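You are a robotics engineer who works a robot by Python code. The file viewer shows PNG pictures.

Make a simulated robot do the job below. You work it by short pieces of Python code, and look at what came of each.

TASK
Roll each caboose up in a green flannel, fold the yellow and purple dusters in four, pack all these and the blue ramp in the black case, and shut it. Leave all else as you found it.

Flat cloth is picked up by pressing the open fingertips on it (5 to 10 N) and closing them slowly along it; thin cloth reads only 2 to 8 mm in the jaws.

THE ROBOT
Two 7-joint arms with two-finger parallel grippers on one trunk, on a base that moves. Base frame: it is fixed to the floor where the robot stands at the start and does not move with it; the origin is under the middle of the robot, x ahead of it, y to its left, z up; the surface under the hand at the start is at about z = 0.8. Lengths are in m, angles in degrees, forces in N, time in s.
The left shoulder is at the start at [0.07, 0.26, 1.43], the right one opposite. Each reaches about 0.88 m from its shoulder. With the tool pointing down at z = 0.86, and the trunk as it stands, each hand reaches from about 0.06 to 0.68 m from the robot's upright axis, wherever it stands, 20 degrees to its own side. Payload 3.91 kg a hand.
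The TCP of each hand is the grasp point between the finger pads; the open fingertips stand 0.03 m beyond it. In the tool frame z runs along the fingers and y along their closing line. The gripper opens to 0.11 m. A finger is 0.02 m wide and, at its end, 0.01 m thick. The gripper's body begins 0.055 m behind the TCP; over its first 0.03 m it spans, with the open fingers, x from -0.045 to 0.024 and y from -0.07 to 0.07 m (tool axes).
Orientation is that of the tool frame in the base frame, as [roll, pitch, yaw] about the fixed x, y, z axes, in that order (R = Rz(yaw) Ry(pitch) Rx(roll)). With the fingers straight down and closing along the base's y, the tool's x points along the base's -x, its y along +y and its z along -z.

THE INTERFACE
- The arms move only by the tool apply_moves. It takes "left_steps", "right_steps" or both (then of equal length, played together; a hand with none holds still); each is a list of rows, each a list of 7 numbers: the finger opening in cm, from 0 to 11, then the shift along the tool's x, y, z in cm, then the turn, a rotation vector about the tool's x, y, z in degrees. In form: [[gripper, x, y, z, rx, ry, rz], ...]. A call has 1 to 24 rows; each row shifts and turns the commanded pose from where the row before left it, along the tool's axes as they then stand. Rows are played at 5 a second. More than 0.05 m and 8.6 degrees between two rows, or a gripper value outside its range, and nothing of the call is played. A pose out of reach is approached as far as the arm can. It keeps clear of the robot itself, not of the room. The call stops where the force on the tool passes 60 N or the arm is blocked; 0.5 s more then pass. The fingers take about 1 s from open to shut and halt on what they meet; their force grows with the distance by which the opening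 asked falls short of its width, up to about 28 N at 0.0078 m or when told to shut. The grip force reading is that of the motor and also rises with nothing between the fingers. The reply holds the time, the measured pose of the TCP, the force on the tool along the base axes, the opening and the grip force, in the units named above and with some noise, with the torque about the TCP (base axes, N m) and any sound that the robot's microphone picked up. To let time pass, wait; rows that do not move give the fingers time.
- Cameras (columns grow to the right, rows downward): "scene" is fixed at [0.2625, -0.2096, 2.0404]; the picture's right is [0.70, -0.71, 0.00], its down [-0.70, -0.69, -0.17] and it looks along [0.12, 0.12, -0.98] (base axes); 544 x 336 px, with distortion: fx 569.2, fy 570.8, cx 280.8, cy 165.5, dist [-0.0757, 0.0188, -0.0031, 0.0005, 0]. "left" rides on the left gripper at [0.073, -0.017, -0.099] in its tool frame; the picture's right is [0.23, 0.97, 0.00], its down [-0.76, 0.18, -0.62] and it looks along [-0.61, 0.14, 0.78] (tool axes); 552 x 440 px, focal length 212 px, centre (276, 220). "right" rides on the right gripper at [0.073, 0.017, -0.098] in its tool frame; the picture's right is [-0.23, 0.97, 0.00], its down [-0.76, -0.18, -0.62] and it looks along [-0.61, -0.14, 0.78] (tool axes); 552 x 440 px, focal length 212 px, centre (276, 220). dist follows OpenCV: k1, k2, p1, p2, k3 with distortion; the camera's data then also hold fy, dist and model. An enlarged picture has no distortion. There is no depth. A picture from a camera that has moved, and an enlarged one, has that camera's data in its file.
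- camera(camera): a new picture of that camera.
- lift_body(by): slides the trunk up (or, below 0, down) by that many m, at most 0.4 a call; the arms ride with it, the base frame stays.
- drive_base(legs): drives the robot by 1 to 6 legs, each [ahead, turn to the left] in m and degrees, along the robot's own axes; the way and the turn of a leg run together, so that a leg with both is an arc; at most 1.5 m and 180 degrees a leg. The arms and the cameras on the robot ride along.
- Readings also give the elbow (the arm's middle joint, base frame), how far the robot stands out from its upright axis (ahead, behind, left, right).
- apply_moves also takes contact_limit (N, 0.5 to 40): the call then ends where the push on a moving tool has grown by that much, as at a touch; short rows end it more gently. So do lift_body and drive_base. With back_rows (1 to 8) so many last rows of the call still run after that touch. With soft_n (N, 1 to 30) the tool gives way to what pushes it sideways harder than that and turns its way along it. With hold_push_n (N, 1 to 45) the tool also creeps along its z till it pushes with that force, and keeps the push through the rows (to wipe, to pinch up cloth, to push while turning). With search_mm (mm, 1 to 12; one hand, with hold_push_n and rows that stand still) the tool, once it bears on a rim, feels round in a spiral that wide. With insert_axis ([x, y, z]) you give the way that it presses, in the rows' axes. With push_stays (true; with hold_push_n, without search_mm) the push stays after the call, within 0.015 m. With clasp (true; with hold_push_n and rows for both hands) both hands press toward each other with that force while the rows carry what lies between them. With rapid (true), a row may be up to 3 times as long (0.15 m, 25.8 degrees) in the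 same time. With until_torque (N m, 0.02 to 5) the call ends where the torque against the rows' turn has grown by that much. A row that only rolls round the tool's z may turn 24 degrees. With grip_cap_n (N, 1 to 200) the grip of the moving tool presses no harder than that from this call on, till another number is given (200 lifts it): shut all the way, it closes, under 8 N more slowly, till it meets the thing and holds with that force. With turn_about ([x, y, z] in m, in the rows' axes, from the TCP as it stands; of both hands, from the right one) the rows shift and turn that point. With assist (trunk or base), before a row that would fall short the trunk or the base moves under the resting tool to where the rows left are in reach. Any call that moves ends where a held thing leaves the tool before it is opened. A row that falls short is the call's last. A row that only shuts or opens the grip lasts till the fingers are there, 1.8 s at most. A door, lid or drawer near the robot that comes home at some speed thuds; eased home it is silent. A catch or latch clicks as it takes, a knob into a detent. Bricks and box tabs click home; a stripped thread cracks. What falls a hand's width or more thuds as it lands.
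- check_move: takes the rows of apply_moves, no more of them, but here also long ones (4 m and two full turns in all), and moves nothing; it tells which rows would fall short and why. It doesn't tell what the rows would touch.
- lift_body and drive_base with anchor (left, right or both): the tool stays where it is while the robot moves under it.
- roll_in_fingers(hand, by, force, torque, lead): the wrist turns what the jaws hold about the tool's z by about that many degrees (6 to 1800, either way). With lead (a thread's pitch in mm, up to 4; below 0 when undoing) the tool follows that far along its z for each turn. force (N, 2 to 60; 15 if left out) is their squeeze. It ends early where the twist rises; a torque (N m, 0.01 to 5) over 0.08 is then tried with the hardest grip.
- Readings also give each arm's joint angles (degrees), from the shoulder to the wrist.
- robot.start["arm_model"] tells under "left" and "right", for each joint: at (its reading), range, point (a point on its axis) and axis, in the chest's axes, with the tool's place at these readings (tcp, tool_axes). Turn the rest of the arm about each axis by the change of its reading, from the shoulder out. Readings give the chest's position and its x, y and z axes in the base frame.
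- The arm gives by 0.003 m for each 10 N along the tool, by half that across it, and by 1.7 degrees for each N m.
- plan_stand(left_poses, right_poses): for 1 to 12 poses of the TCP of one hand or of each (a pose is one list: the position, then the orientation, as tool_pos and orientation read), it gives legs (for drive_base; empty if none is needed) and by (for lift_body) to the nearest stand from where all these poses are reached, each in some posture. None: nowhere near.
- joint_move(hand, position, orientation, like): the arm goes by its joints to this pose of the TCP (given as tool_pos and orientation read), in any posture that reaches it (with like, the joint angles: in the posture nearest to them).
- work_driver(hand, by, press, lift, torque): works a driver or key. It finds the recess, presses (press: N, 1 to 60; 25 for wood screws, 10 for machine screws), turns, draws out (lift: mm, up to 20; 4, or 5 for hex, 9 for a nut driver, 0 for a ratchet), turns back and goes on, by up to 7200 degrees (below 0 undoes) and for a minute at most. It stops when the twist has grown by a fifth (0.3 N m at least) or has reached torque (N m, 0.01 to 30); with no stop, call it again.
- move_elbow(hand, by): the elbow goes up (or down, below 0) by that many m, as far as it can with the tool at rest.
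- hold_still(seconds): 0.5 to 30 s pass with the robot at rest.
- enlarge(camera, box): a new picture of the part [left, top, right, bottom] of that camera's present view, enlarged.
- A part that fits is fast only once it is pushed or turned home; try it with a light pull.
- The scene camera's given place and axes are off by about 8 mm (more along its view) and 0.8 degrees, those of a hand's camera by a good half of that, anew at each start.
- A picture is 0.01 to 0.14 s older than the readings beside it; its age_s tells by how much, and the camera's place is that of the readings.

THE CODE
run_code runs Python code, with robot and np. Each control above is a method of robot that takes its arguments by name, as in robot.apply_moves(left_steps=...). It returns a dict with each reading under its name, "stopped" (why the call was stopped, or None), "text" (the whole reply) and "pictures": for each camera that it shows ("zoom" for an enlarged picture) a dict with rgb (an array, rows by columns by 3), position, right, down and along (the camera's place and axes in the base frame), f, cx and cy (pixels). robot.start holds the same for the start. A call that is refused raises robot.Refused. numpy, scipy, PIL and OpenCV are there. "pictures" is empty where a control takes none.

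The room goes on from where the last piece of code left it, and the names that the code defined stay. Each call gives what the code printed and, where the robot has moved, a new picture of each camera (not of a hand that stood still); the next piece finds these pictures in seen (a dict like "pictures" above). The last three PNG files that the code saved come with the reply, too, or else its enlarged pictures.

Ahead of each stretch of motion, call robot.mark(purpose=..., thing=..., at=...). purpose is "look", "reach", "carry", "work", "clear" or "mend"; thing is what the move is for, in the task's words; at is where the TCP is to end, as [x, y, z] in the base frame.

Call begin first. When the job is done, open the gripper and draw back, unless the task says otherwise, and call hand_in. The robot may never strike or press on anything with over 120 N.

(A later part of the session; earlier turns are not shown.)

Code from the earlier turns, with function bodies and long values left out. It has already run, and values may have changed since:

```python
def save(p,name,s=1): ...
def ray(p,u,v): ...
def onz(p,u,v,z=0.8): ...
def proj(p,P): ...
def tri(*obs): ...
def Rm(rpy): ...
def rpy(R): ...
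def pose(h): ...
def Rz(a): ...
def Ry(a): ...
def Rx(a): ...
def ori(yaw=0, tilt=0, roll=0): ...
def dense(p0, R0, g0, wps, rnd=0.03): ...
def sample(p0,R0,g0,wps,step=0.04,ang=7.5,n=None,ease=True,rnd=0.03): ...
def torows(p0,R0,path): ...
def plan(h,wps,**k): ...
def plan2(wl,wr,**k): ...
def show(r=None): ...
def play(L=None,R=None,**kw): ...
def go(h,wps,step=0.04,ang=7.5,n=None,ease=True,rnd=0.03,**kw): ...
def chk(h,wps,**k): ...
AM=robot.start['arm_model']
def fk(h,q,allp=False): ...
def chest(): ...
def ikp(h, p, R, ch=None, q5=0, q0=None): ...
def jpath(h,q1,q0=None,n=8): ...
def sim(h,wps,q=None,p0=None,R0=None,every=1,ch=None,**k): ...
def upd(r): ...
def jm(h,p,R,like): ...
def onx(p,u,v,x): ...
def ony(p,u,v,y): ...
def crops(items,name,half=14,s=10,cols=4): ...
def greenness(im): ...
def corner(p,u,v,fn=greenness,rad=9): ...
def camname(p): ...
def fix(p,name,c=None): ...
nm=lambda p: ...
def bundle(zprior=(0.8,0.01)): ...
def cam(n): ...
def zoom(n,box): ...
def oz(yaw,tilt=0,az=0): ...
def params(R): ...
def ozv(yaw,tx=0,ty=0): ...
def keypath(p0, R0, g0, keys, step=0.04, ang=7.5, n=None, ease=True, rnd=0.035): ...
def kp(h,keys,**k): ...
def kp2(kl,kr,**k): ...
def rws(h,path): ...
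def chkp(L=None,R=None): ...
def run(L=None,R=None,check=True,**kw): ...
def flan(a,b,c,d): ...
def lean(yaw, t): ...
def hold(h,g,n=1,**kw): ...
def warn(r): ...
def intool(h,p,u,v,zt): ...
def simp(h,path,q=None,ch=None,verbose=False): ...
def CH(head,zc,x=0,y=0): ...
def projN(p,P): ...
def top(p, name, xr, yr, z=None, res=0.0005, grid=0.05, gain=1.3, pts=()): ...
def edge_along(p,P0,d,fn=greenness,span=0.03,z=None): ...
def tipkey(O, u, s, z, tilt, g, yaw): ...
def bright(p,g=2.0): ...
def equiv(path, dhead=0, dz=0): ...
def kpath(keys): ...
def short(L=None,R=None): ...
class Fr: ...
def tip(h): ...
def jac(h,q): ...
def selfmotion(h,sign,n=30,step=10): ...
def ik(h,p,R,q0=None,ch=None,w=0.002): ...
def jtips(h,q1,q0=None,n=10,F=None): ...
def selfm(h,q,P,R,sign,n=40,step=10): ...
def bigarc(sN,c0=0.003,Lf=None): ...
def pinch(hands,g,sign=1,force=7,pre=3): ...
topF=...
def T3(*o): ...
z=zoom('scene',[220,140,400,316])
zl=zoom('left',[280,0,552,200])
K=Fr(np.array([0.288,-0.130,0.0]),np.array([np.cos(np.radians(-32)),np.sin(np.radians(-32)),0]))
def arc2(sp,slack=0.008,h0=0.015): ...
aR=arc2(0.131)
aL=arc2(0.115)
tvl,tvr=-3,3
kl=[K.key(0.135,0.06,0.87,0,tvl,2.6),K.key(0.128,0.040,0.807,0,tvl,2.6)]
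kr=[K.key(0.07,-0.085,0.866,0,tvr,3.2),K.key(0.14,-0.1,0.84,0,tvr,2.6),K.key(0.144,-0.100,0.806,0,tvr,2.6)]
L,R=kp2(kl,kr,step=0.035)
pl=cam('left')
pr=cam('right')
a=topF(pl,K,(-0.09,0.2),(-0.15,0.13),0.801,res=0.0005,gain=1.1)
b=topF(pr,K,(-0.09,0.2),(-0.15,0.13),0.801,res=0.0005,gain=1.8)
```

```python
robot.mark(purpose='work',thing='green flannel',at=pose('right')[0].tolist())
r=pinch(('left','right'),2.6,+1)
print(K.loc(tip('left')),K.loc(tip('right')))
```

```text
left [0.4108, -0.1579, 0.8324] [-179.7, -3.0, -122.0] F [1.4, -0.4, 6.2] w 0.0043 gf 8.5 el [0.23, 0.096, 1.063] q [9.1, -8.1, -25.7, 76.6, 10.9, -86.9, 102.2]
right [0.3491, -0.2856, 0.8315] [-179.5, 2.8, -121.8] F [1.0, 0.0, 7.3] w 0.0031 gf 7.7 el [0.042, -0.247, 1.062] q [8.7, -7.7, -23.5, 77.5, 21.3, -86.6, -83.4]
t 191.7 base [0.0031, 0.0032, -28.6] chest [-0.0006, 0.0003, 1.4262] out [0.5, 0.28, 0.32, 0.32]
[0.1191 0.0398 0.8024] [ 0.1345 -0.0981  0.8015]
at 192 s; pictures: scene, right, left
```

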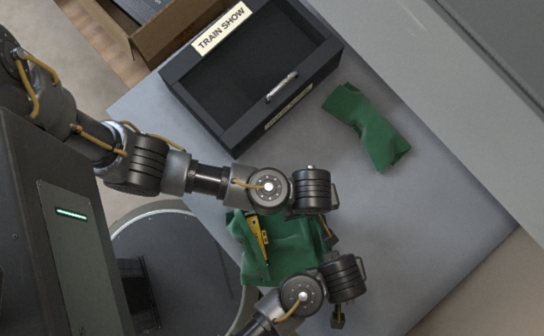

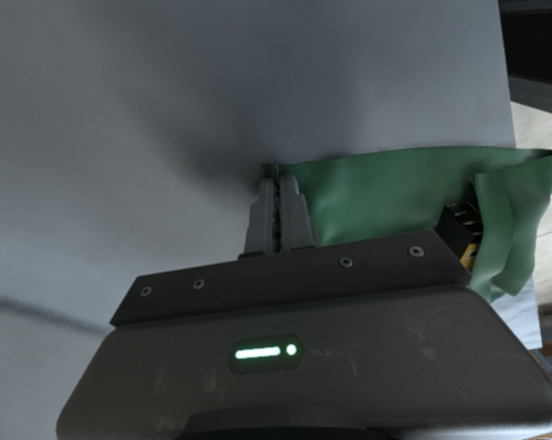

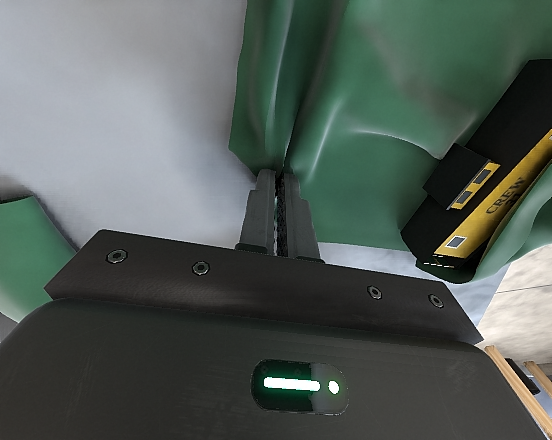

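```python
aR=arc2(0.132,slack=0.007);aL=arc2(0.117,slack=0.007)
def mk(F,pts,w,tu,tv,g=0): return [(lambda k:(k[0],ozv(*k[1:4]),g))(F.key(s,w,z,tu,tv,0)) for s,z in pts]
def dens(start,pts,m=2):
    P=np.array([start]+list(pts));t=np.arange(len(P))
    from scipy.interpolate import CubicSpline
    c=CubicSpline(t,P);return [tuple(x) for x in c(np.linspace(0,len(P)-1,int((len(P)-1)*m)+1)[1:])]
L=mk(K,dens((0.119,0.803),aL,1.5),0.042,0,tvl);R=mk(K,dens((0.1345,0.802),aR,1.5),-0.095,0,tvr)
robot.mark(purpose='work',thing='caboose in green flannel',at=R[-1][0].tolist())
r=run(L,R)
```

```text
left 12 rows; err 0.0 elbow [0.16 0.1  1.05] [0.23 0.23 1.06] j5pt y -0.09 j5 11.0 12.0 j6 -107.0 end q [ -9.   6. -43. 106.  12. -94. 117.]
right 12 rows; err 0.0 elbow [-0.11 -0.3   1.05] [ 0.04 -0.25  1.06] j5pt y -0.26 j5 22.0 24.0 j6 -110.0 end q [ -9.   9. -49. 107.  22. -92. -58.]
check: every row is in reach
left [0.2711, -0.0668, 0.854] [179.7, -2.9, -121.9] F [-0.1, 0.7, 1.3] w 0.0029 gf 4.8 el [0.164, 0.229, 1.048] q [-8.5, 6.1, -43.7, 105.5, 15.1, -93.6, 115.4]
right [0.1841, -0.1791, 0.8493] [179.4, 3.1, -122.4] F [-0.1, 0.2, 0.6] w 0.0026 gf 5.4 el [-0.114, -0.272, 1.05] q [-9.3, 8.7, -49.4, 106.6, 23.5, -92.0, -59.6]
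t 194.6 base [0.0031, 0.0032, -28.6] chest [0.0001, -0.0, 1.4258] out [0.33, 0.28, 0.35, 0.36]
at 195 s; pictures: scene, right, left
```

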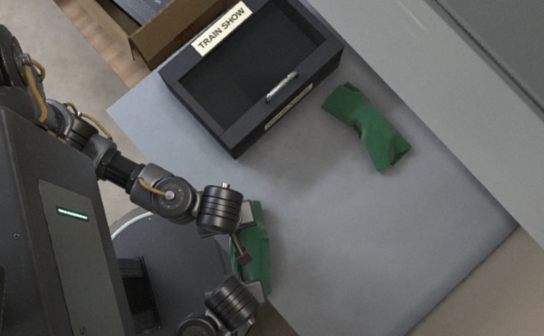

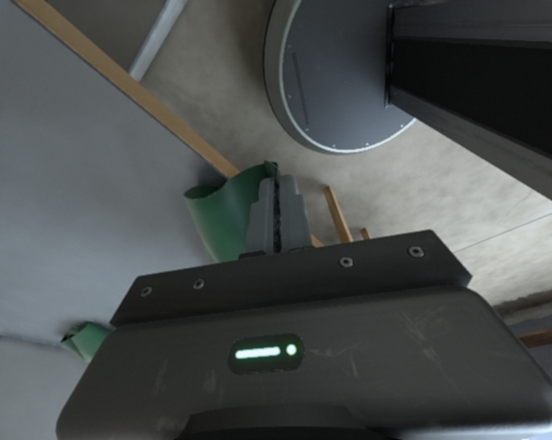

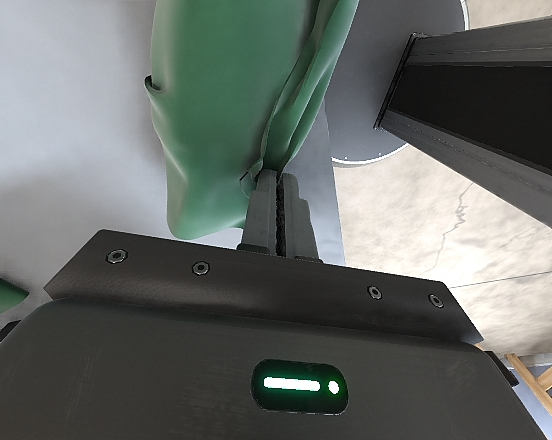

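```python
zl=zoom('left',[110,0,370,260]);save(bright(zl,1.5),'l.png',1.5)
pl=cam('left');pr=cam('right');z=zoom('scene',[190,170,330,336])
a=topF(pl,K,(-0.12,0.08),(-0.15,0.13),0.82,res=0.0005,gain=1.1)
b=topF(z,K,(-0.12,0.08),(-0.15,0.13),0.82,res=0.0005,gain=1.8)
save(np.hstack([a,b]),'a.png')
zr=zoom('right',[160,130,340,280]);save(bright(zr,2.2),'r.png',1.2)
```

```text
at 196 s; pictures: l.png, a.png, r.png
```

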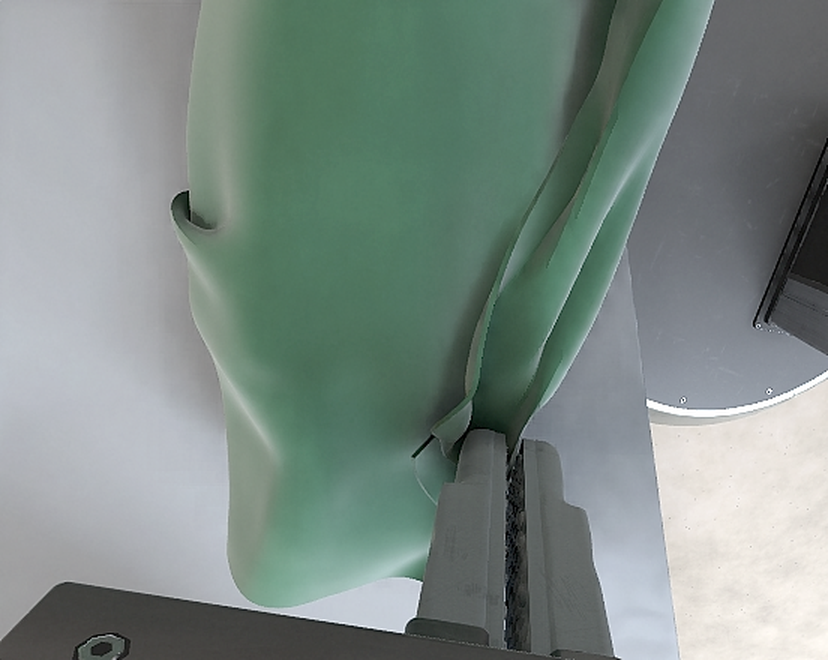

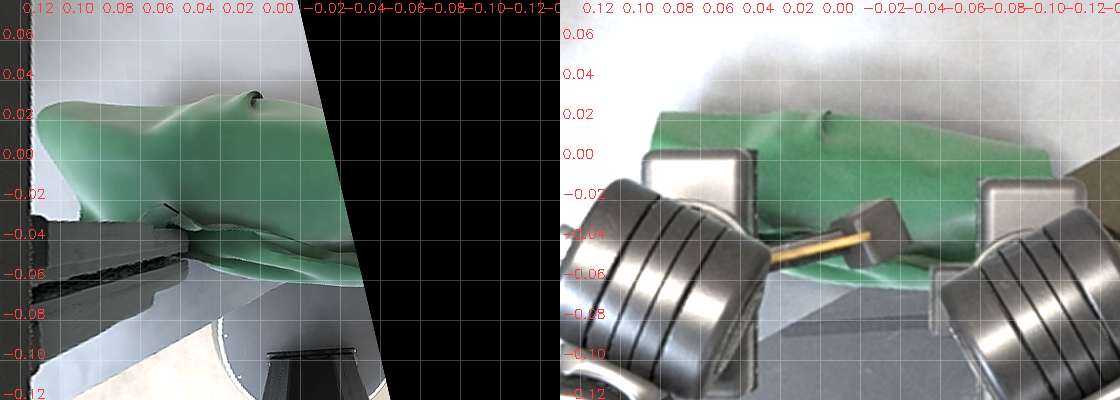

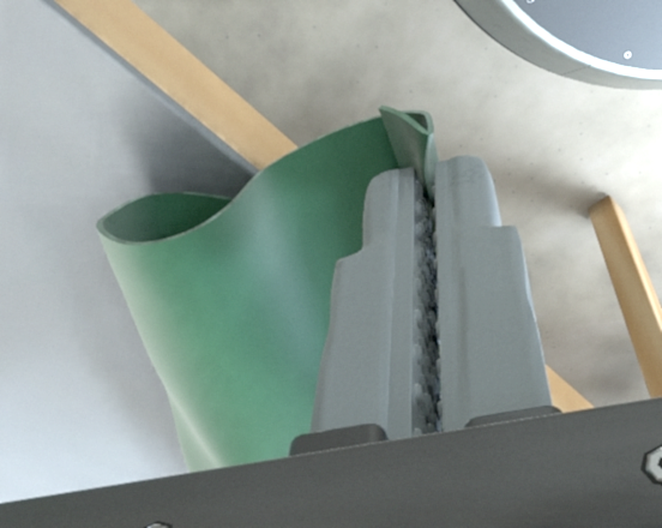

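```python
print(K.loc(tip('left')),K.loc(tip('right')))
def mk2(F,pts,tv,tu=0): return [(lambda k:(k[0],ozv(*k[1:4]),g))(F.key(s,w,z,tu,tv,0)) for s,w,z,g in pts]
L=mk2(K,[(-0.049,0.042,0.821,1.2),(-0.052,0.042,0.818,2.0),(-0.062,0.042,0.814,2.2),(-0.076,0.042,0.812,2.2),(-0.090,0.042,0.816,2.4),(-0.092,0.042,0.835,3.0),(-0.08,0.04,0.858,5)],tvl)
R=mk2(K,[(-0.063,-0.095,0.817,1.2),(-0.066,-0.095,0.814,2.0),(-0.075,-0.095,0.811,2.2),(-0.088,-0.095,0.809,2.2),(-0.100,-0.095,0.813,2.4),(-0.100,-0.10,0.832,2.6),(-0.085,-0.115,0.856,2.6)],tvr)
def tail(P,keys,**k):
    return keypath(P[-1][0],P[-1][1],P[-1][2],keys,**k)
L+=tail(L,[K.key(-0.03,0.02,0.875,0,0,10.5)],n=3,ease=False)
R+=tail(R,[K.key(-0.02,-0.17,0.885,0,0,2.6)],n=3,ease=False)
simp('left',L);simp('right',R);chkp(L,R)
```

```text
[-0.048   0.0431  0.824 ] [-0.0624 -0.0951  0.8193]
left 10 rows; err 0.0 elbow [0.16 0.2  1.05] [0.21 0.26 1.05] j5pt y -0.03 j5 15.0 16.0 j6 -105.0 end q [   0.    6.  -53.  109.   15. -105.  125.]
right 10 rows; err 0.0 elbow [-0.13 -0.33  1.05] [-0.11 -0.27  1.06] j5pt y -0.25 j5 24.0 28.0 j6 -106.0 end q [  -5.   16.  -45.  120.   28. -106.  -66.]
check: every row is in reach
at 196 s; pictures: scene
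```

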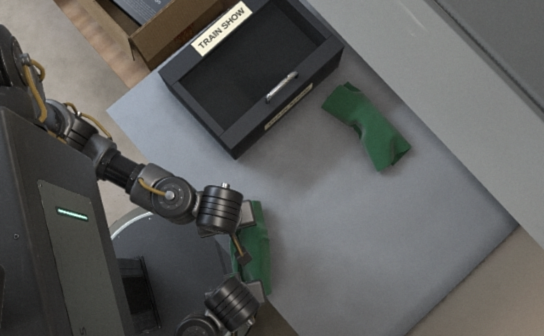

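```python
robot.mark(purpose='clear',thing='caboose in green flannel',at=L[-1][0].tolist())
r=run(L,R,check=False)
pl=cam('left');pr=cam('right');z=zoom('scene',[190,170,330,336])
a=topF(pl,K,(-0.12,0.08),(-0.15,0.13),0.815,res=0.0005,gain=1.1)
b=topF(z,K,(-0.12,0.08),(-0.15,0.13),0.815,res=0.0005,gain=1.8)
save(np.hstack([a,b]),'a.png')
zl=zoom('left',[130,0,410,280]);save(bright(zl,1.5),'l.png',1.3)
```

```text
left [0.2728, -0.0975, 0.9051] [179.9, 0.1, -121.9] F [0.5, 0.4, 0.5] w 0.1049 gf 0.0 el [0.208, 0.201, 1.047] q [-0.2, 6.0, -52.1, 109.4, 13.6, -105.1, 125.5]
right [0.1815, -0.2638, 0.9161] [-179.9, 0.2, -121.8] F [-0.1, 0.5, 0.4] w 0.0262 gf 0.1 el [-0.112, -0.331, 1.056] q [-5.1, 16.1, -45.2, 119.8, 28.3, -106.3, -66.9]
t 198.1 base [0.0031, 0.0032, -28.6] chest [-0.0002, 0.0004, 1.4258] out [0.35, 0.28, 0.35, 0.42]
at 198 s; pictures: scene, right, left, a.png, l.png
```

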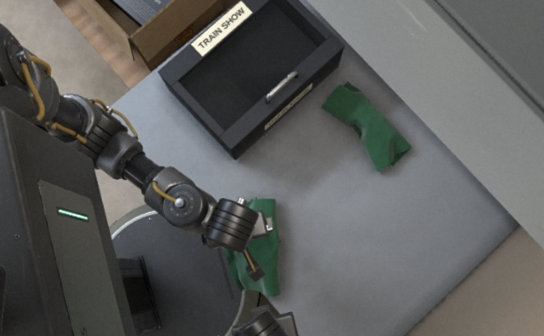

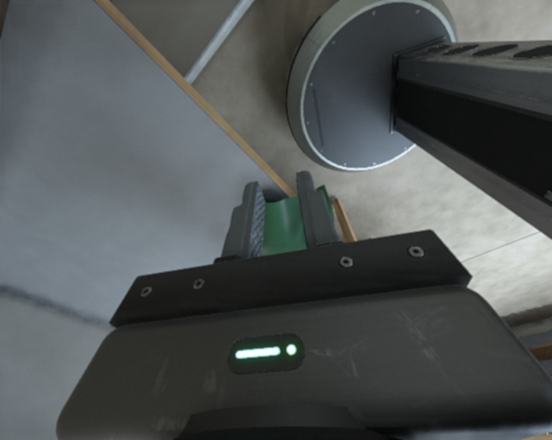

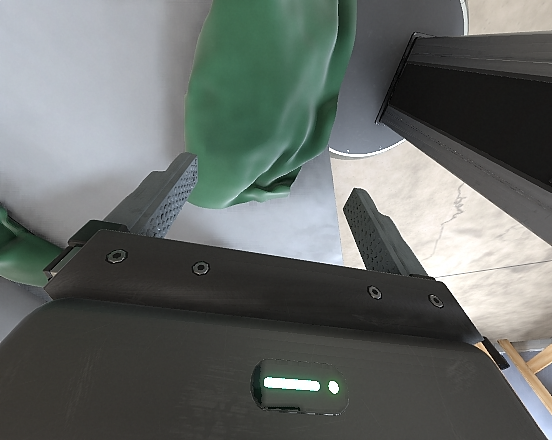

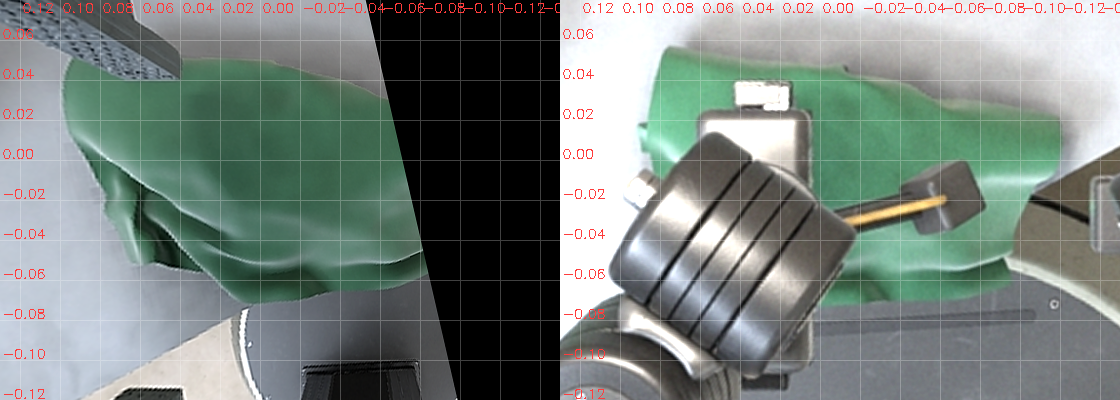

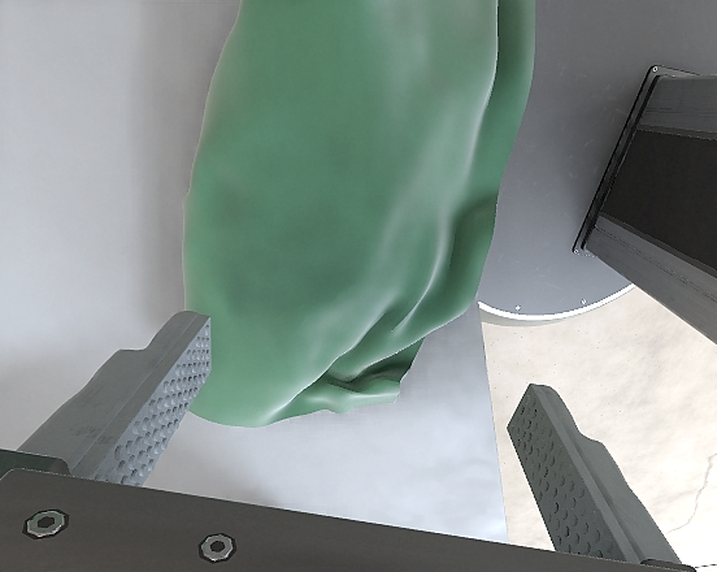

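```python
zr=zoom('right',[230,160,360,270]);save(bright(zr,2.4),'r.png',1.5)
zl=zoom('left',[160,0,380,230])
def stretch(im,lo=2,hi=98):
    g=im[...,1].astype(float);m=(im[...,1].astype(int)-im[...,0]>15)
    a,b=np.percentile(g[m],[lo,hi]);o=np.clip((g-a)/(b-a),0,1)*255
    return np.where(m,o,128).astype(np.uint8)
save(stretch(zl['rgb']),'l.png',1.5)
z=zoom('scene',[210,185,310,305]);save(bright(z,2.0),'s.png',1.5)
```

```text
at 198 s; pictures: r.png, l.png, s.png
```

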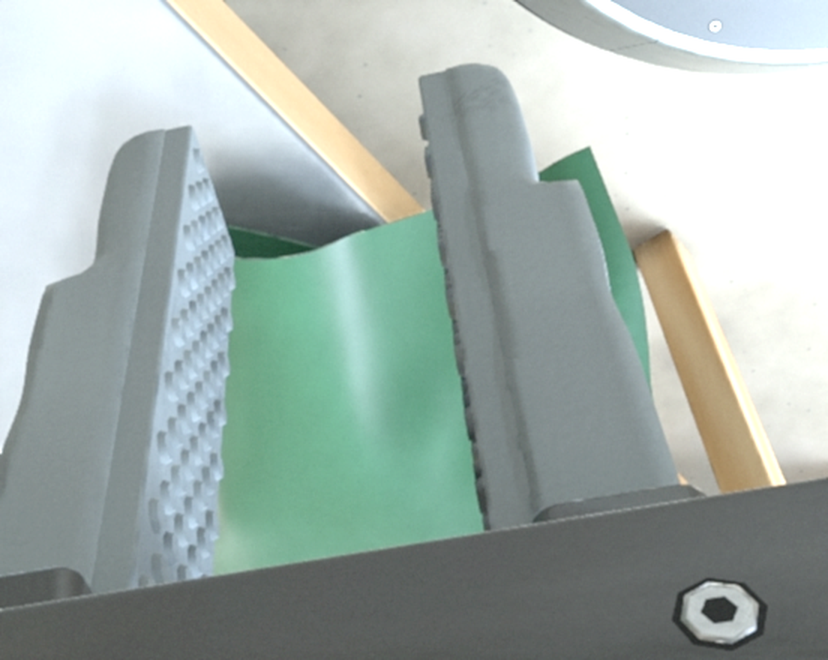

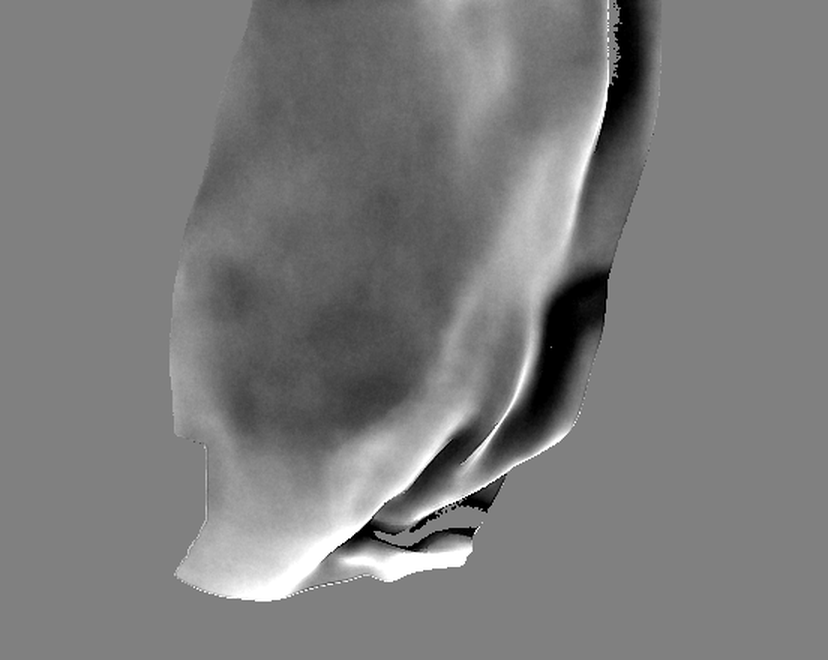

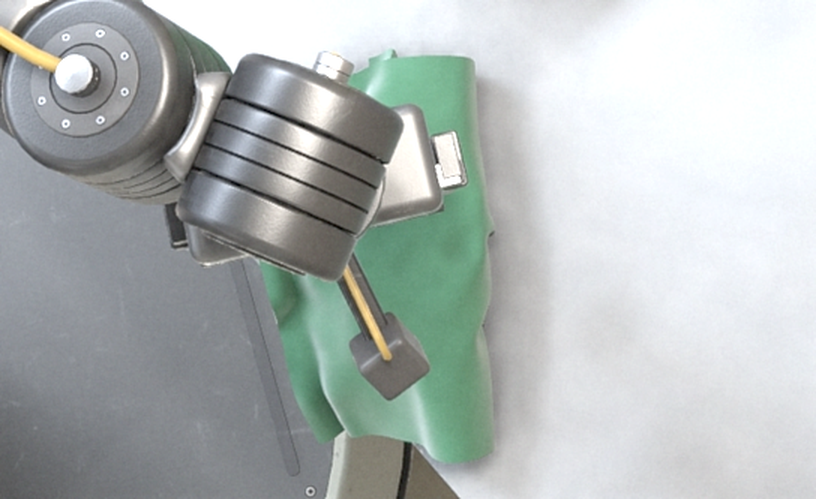

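```python
K2=Fr(K.P(0.02,0.0),np.array([np.cos(np.radians(-40)),np.sin(np.radians(-40)),0]))
P=kp('left',[K2.key(-0.018,0.002,0.862,0,0,11),K2.key(-0.018,0.002,0.812,0,0,11)],step=0.025,rnd=0.015)
robot.mark(purpose='reach',thing='caboose in green flannel',at=P[-1][0].tolist())
r=run(L=P,contact_limit=None) if False else run(L=P)
pl=cam('left');save(bright(pl,1.4),'l.png',1.5)
```

```text
left 5 rows; err 0.0 elbow [0.2  0.17 1.05] [0.21 0.19 1.05] j5pt y -0.06 j5 10.0 13.0 j6 -104.0 end q [  0.   0. -46.  93.  10. -93. 114.]
check: every row is in reach
left [0.2928, -0.1281, 0.8413] [-179.9, -0.2, -130.2] F [0.2, 0.2, 0.1] w 0.1099 gf 0.0 el [0.196, 0.167, 1.047] q [0.2, 0.3, -46.2, 92.8, 11.3, -92.6, 113.1]
right [0.1816, -0.2641, 0.9157] [-179.9, 0.2, -121.8] F [-0.2, 0.3, 0.4] w 0.0262 gf 0.1 el [-0.112, -0.331, 1.056] q [-5.0, 16.2, -45.3, 119.7, 28.2, -106.2, -66.8]
t 199.6 base [0.0031, 0.0032, -28.6] chest [0.0001, -0.0002, 1.4258] out [0.39, 0.28, 0.33, 0.42]
at 200 s; pictures: scene, left, l.png
```

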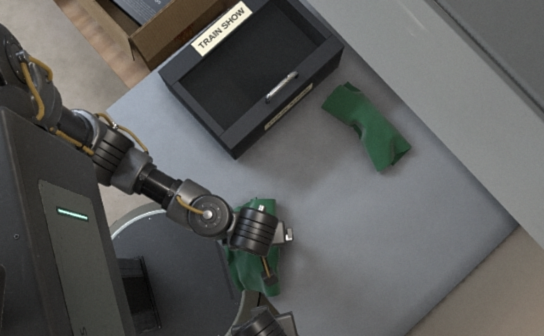

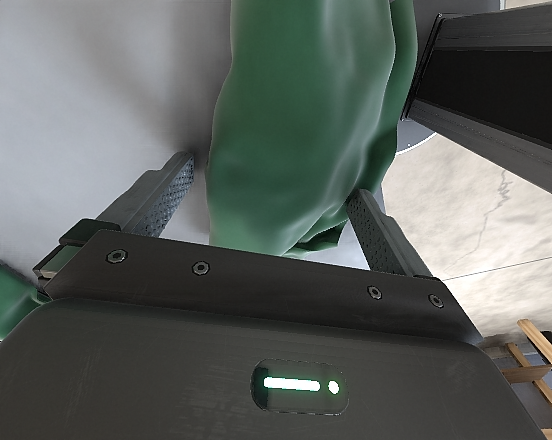

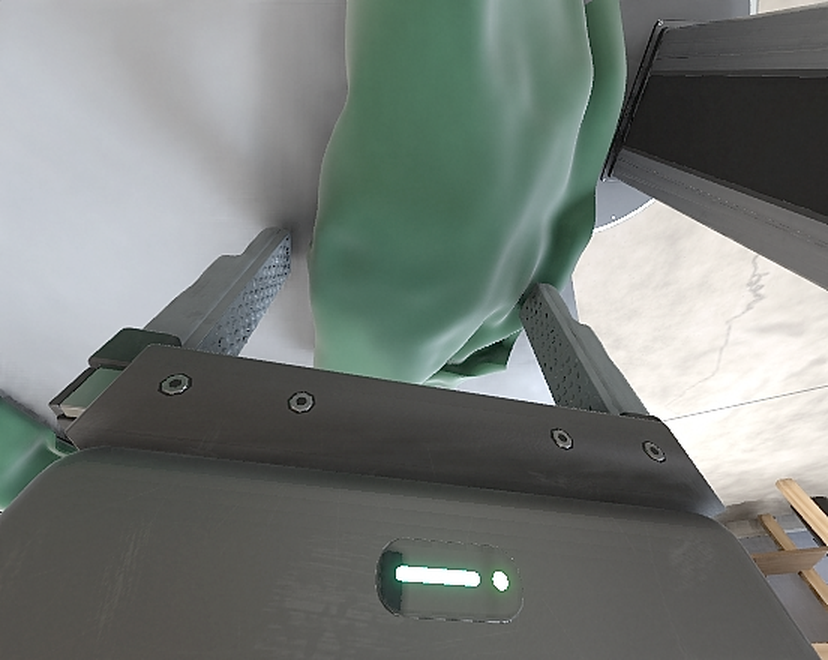

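```python
robot.mark(purpose='work',thing='caboose in green flannel',at=K2.key(0.0,0.002,0.812)[0].tolist())
r=play(L=[[9.6,0,-0.2,0,0,0,0],[8.2,0,-0.5,0,0,0,0],[7.0,0,-0.55,0,0,0,0],[6.4,0,-0.35,0,0,0,0]]);show(r)
r=play(L=[[0,0,-0.2,0,0,0,0],[0,0,0,0,0,0,0],[0,0,0,0,0,0,0]],grip_cap_n=11);show(r)
print(K2.loc(tip('left')))
```

```text
left [0.3047, -0.1381, 0.8423] [180.0, -0.2, -130.2] F [0.3, 0.4, 0.4] w 0.0646 gf 0.2 el [0.2, 0.154, 1.049] q [1.6, -1.2, -44.6, 90.7, 11.0, -92.6, 111.8]
right [0.1816, -0.2639, 0.9158] [-179.9, 0.2, -121.8] F [-0.2, 0.3, 0.3] w 0.0262 gf 0.1 el [-0.112, -0.331, 1.056] q [-5.0, 16.2, -45.3, 119.7, 28.2, -106.2, -66.8]
t 200.8 base [0.0031, 0.0032, -28.6] chest [0.0001, -0.0001, 1.4258] out [0.39, 0.28, 0.33, 0.42]
left [0.3062, -0.1399, 0.8423] [-179.9, -0.2, -130.2] F [0.9, 0.2, 0.3] w 0.0492 gf 1.6 el [0.201, 0.1521, 1.049] q [1.9, -1.4, -44.4, 90.3, 11.0, -92.5, 111.7]
right [0.1816, -0.264, 0.9157] [-179.9, 0.2, -121.8] F [0.0, 0.0, 0.4] w 0.0262 gf 0.0 el [-0.112, -0.331, 1.056] q [-5.1, 16.2, -45.3, 119.7, 28.2, -106.2, -66.8]
t 202.0 base [0.0031, 0.0032, -28.6] chest [0.0001, -0.0002, 1.4258] out [0.4, 0.28, 0.33, 0.42]
[0.0006 0.0012 0.8123]
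at 202 s; pictures: scene, left
```

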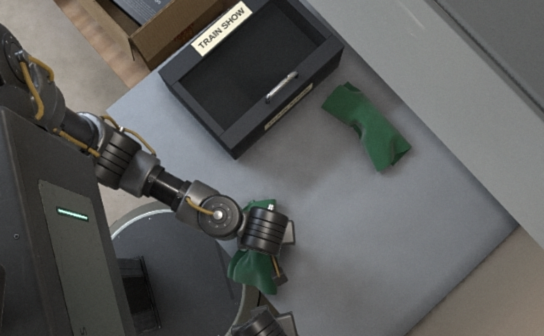

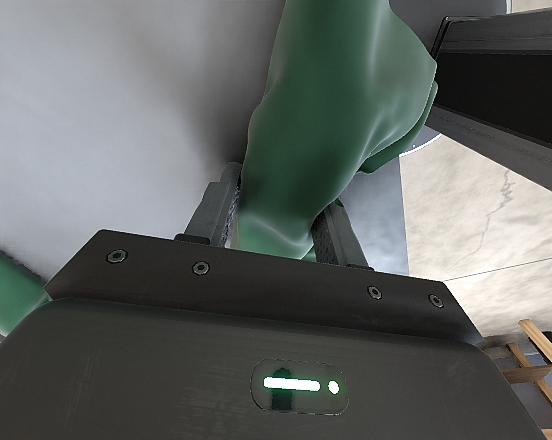

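```python
r=upd(robot.hold_still(seconds=0.6));show(r)
zl=zoom('left',[200,0,480,280]);save(bright(zl,1.7),'l.png',1.3)
z=zoom('scene',[210,185,310,305]);save(bright(z,2.0),'s.png',1.2)
```

```text
left [0.3063, -0.14, 0.8424] [-179.9, -0.2, -130.2] F [0.8, 0.4, 0.5] w 0.0461 gf 9.8 el [0.201, 0.1521, 1.049] q [1.9, -1.4, -44.4, 90.3, 11.0, -92.6, 111.7]
right [0.1816, -0.2639, 0.9157] [-179.9, 0.2, -121.8] F [-0.2, 0.1, 0.5] w 0.0262 gf 0.1 el [-0.112, -0.331, 1.056] q [-5.1, 16.2, -45.3, 119.7, 28.2, -106.2, -66.8]
t 202.9 base [0.0031, 0.0032, -28.6] chest [0.0, -0.0001, 1.4258] out [0.4, 0.28, 0.33, 0.42]
at 203 s; pictures: scene, l.png, s.png
```

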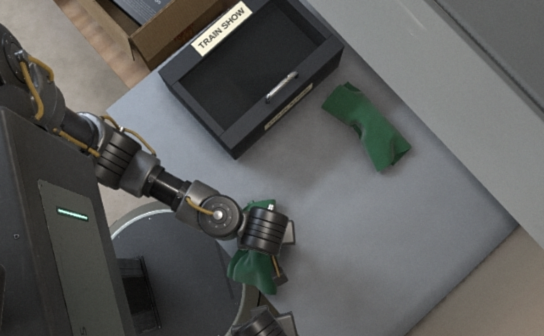

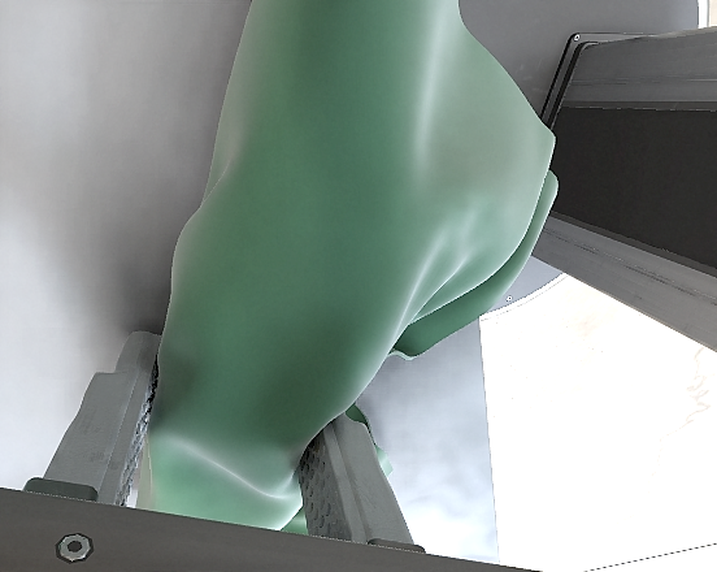

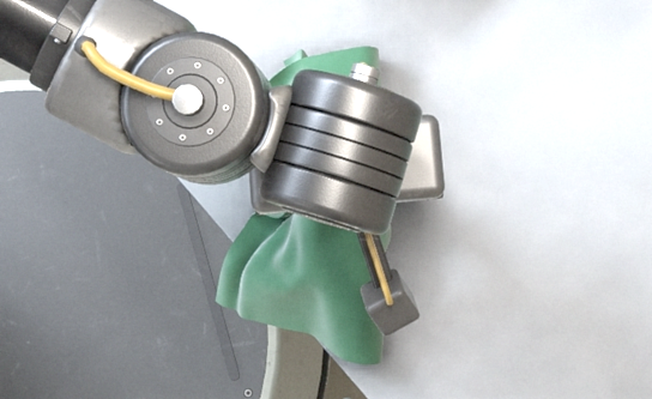

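```python
print(AM['left']['range'])
Pk=Fr(np.array([0.300,0.125,0.0]),np.array([np.cos(np.radians(-6)),np.sin(np.radians(-6)),0]))
keys=[K2.key(0.004,0.002,0.885,0,0,0),Pk.key(0.045,-0.08,0.895,0,0,0),Pk.key(0.045,0,0.885,0,0,0)]
P=kp('left',keys,step=0.035)
simp('left',P,verbose=True);chkp(P)
P2=keypath(P[-1][0],P[-1][1],0,[Pk.key(0.04,0,0.855,0,0,0),Pk.key(0.008,0,0.822,0,0,0),Pk.key(0.0,0,0.813,0,0,0)],step=0.02)
simp('left',P+P2);chkp(P+P2)
```

```text
[[-66.0, 170.0], [-23.0, 147.0], [-147.0, 147.0], [2.0, 144.0], [-84.0, 84.0], [-115.0, 115.0], [-172.0, 172.0]]
1 [ 0.307 -0.14   0.86 ] [  2.  -1. -45.  93.  11. -96. 112.] 0.0 el [0.21 0.15 1.05] j5pt [ 0.27 -0.07  1.04]
2 [ 0.309 -0.14   0.893] [   3.   -0.  -46.   99.   11. -102.  114.] 0.0 el [0.21 0.15 1.05] j5pt [ 0.27 -0.07  1.07]
3 [ 0.313 -0.119  0.915] [   3.    2.  -46.  106.   12. -106.  116.] 0.0 el [0.22 0.17 1.05] j5pt [ 0.28 -0.05  1.08]
4 [ 0.317 -0.087  0.918] [   0.    6.  -44.  111.   14. -107.  119.] 0.0 el [0.21 0.2  1.05] j5pt [ 0.28 -0.02  1.08]
5 [ 0.322 -0.055  0.92 ] [  -2.    9.  -42.  115.   16. -108.  122.] 0.0 el [0.21 0.23 1.05] j5pt [0.28 0.01 1.09]
6 [ 0.327 -0.023  0.922] [  -5.   12.  -40.  119.   19. -108.  124.] 0.0 el [0.2  0.25 1.05] j5pt [0.28 0.04 1.09]
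7 [0.332 0.009 0.923] [  -9.   14.  -37.  122.   21. -107.  125.] 0.0 el [0.19 0.28 1.06] j5pt [0.28 0.06 1.09]
8 [0.336 0.042 0.923] [ -12.   16.  -33.  124.   24. -106.  123.] 0.0 el [0.18 0.3  1.06] j5pt [0.28 0.09 1.09]
9 [0.34  0.074 0.921] [ -16.   17.  -28.  126.   27. -105.  118.] 0.0 el [0.16 0.32 1.07] j5pt [0.28 0.12 1.09]
10 [0.343 0.106 0.917] [ -20.   17.  -22.  127.   31. -103.  109.] 0.0 el [0.14 0.33 1.07] j5pt [0.27 0.14 1.09]
11 [0.345 0.12  0.915] [ -22.   16.  -20.  127.   33. -103.  104.] 0.0 el [0.13 0.33 1.08] j5pt [0.27 0.15 1.09]
left 11 rows; err 0.0 elbow [0.13 0.15 1.05] [0.22 0.33 1.08] j5pt y -0.07 j5 11.0 33.0 j6 -108.0 end q [ -22.   16.  -20.  127.   33. -103.  104.]
check: every row is in reach
left 17 rows; err 0.0 elbow [0.06 0.15 1.05] [0.22 0.33 1.08] j5pt y -0.07 j5 11.0 36.0 j6 -108.0 end q [-29.   6. -15. 117.  35. -86.  93.]
check: every row is in reach
at 203 s; pictures: scene
```

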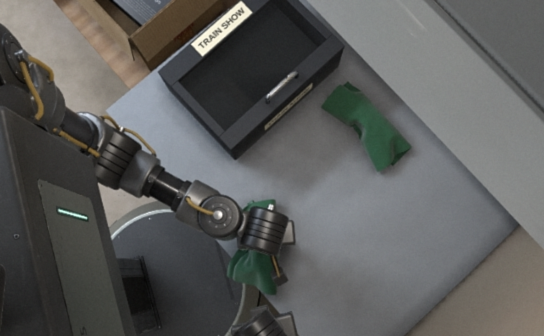

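```python
Pk=Fr(np.array([0.292,0.125,0.0]),np.array([1.0,0,0]))
keys=[K2.key(0.004,0.002,0.885,0,0,0),Pk.key(0.030,-0.13,0.892,0,0,0),Pk.key(0.033,0,0.88,0,0,0)]
P=kp('left',keys,step=0.035)
robot.mark(purpose='carry',thing='caboose in green flannel',at=Pk.key(0,0,0.813)[0].tolist())
r=run(L=P)
pl=cam('left');save(bright(pl,1.6),'l.png',1.5)
z=zoom('scene',[110,70,260,220]);save(bright(z,2.0),'s.png',1.2)
```

```text
left 12 rows; err 0.0 elbow [0.13 0.15 1.05] [0.22 0.35 1.08] j5pt y -0.07 j5 11.0 36.0 j6 -108.0 end q [ -24.   19.  -24.  128.   36. -100.  112.]
check: every row is in reach
left [0.3254, 0.1254, 0.9098] [-179.9, -0.1, -90.1] F [0.5, 0.3, -0.5] w 0.0454 gf 10.2 el [0.127, 0.351, 1.084] q [-24.5, 18.6, -23.2, 128.0, 36.2, -99.9, 111.4]
right [0.1818, -0.2639, 0.9157] [-179.9, 0.2, -121.8] F [-0.1, 0.1, 0.5] w 0.0262 gf 0.0 el [-0.112, -0.331, 1.056] q [-5.1, 16.1, -45.3, 119.7, 28.2, -106.2, -66.8]
t 205.8 base [0.0031, 0.0032, -28.6] chest [0.0004, -0.0002, 1.426] out [0.34, 0.28, 0.44, 0.42]
at 206 s; pictures: scene, left, l.png, s.png
```

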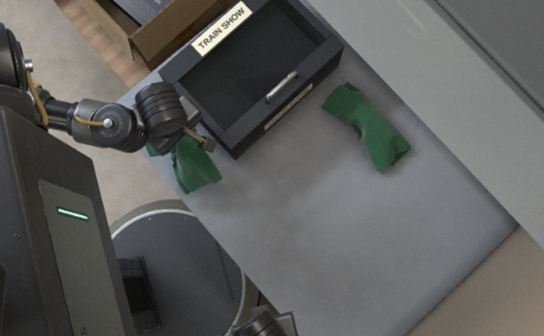

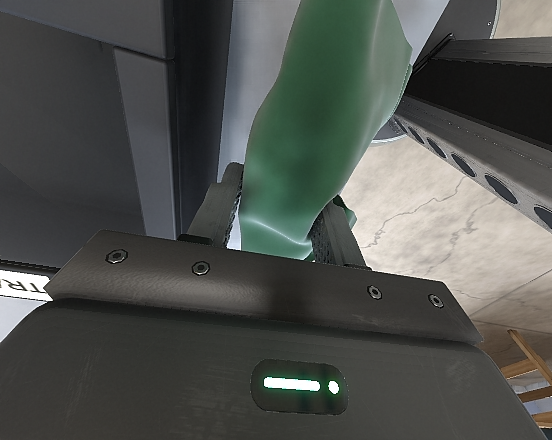

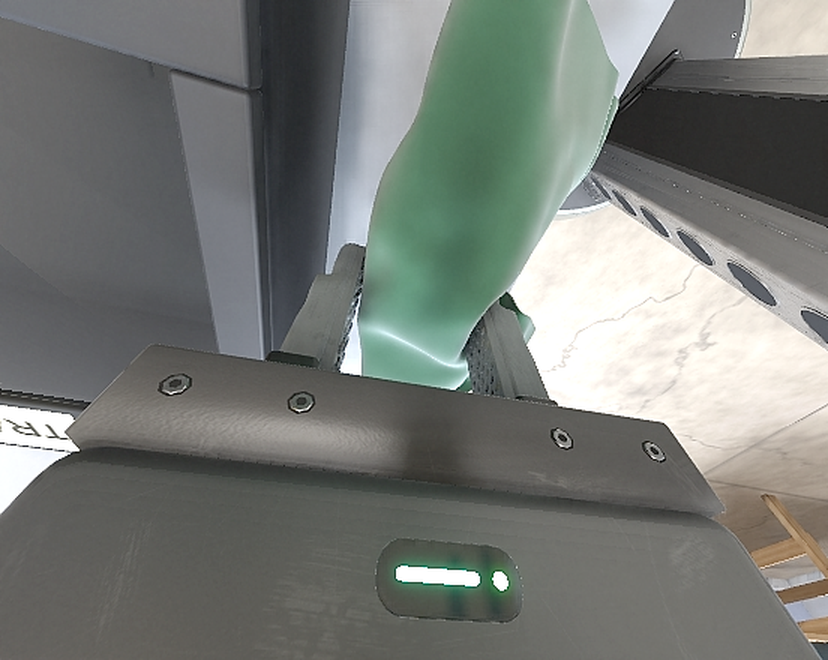

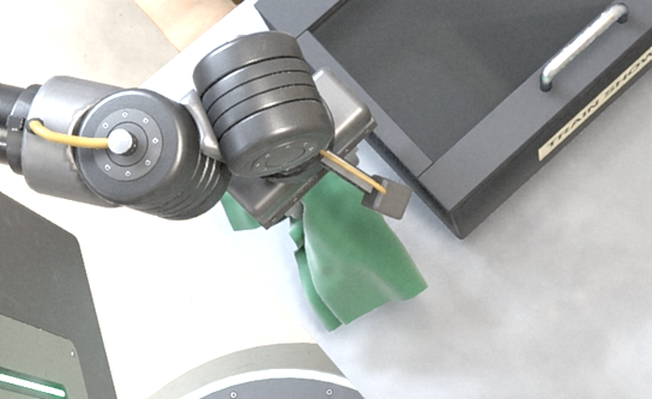

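```python
pr=cam('right');save(bright(pr,1.8),'r.png',2)
print(proj(pr,np.array([0.325,0.03,0.88])))
z=zoom('scene',[140,120,240,210]);save(bright(z,1.8),'s.png',1.4)
```

```text
[340.7709 346.8048]
at 206 s; pictures: r.png, s.png
```

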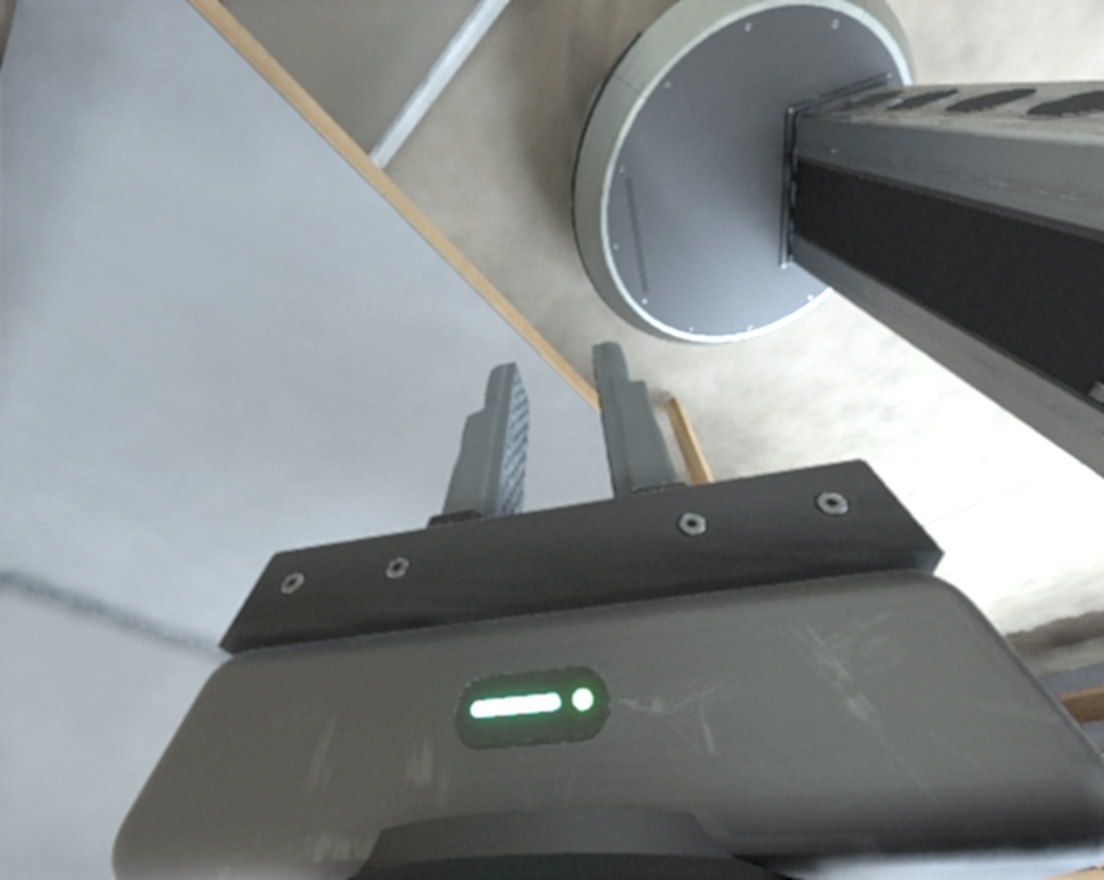

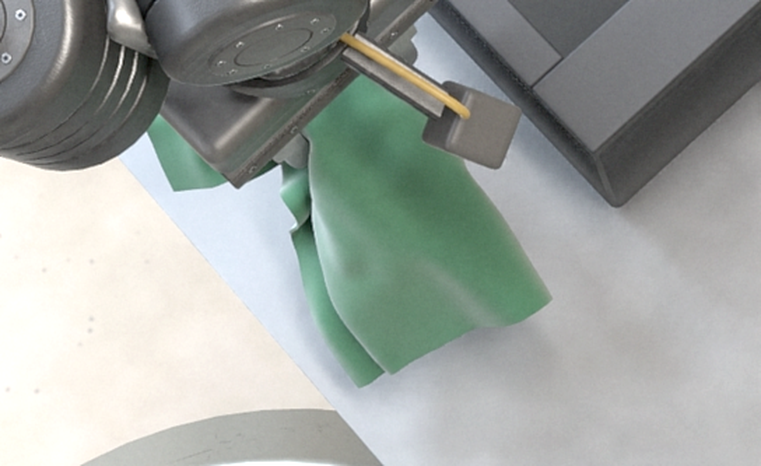

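```python
P=kp('left',[Pk.key(0.033,0,0.850,0,0,0),Pk.key(0.005,0,0.826,0,0,0),Pk.key(-0.004,0,0.8135,0,0,0)],step=0.016,rnd=0.012)
for a,B,g in P:print((a+0.03*B[:,2]).round(3),end=' ')
r=run(L=P)
pl=cam('left');save(bright(pl,1.6),'l.png',1.5)
z=zoom('scene',[110,90,250,220]);save(bright(z,1.8),'s.png',1.2)
```

```text
[0.325 0.125 0.872] [0.325 0.125 0.859] [0.32  0.125 0.847] [0.31  0.125 0.837] [0.3   0.125 0.829] [0.292 0.125 0.818] [0.288 0.125 0.814] left 7 rows; err 0.0 elbow [0.06 0.31 1.08] [0.12 0.35 1.09] j5pt y 0.14 j5 37.0 39.0 j6 -99.0 end q [-30.   7. -18. 117.  38. -85.  99.]
check: every row is in reach
left [0.2876, 0.1258, 0.8435] [-179.9, -0.1, -90.1] F [0.8, 0.3, 0.5] w 0.0454 gf 10.1 el [0.057, 0.306, 1.087] q [-30.5, 6.9, -17.8, 117.3, 39.6, -84.9, 97.6]
right [0.1817, -0.2639, 0.9157] [-179.9, 0.2, -121.8] F [-0.1, 0.1, 0.3] w 0.0262 gf 0.1 el [-0.112, -0.331, 1.056] q [-5.1, 16.1, -45.3, 119.7, 28.2, -106.2, -66.8]
t 207.8 base [0.0031, 0.0032, -28.6] chest [0.0002, 0.0001, 1.4261] out [0.34, 0.28, 0.36, 0.42]
at 208 s; pictures: scene, left, l.png, s.png
```

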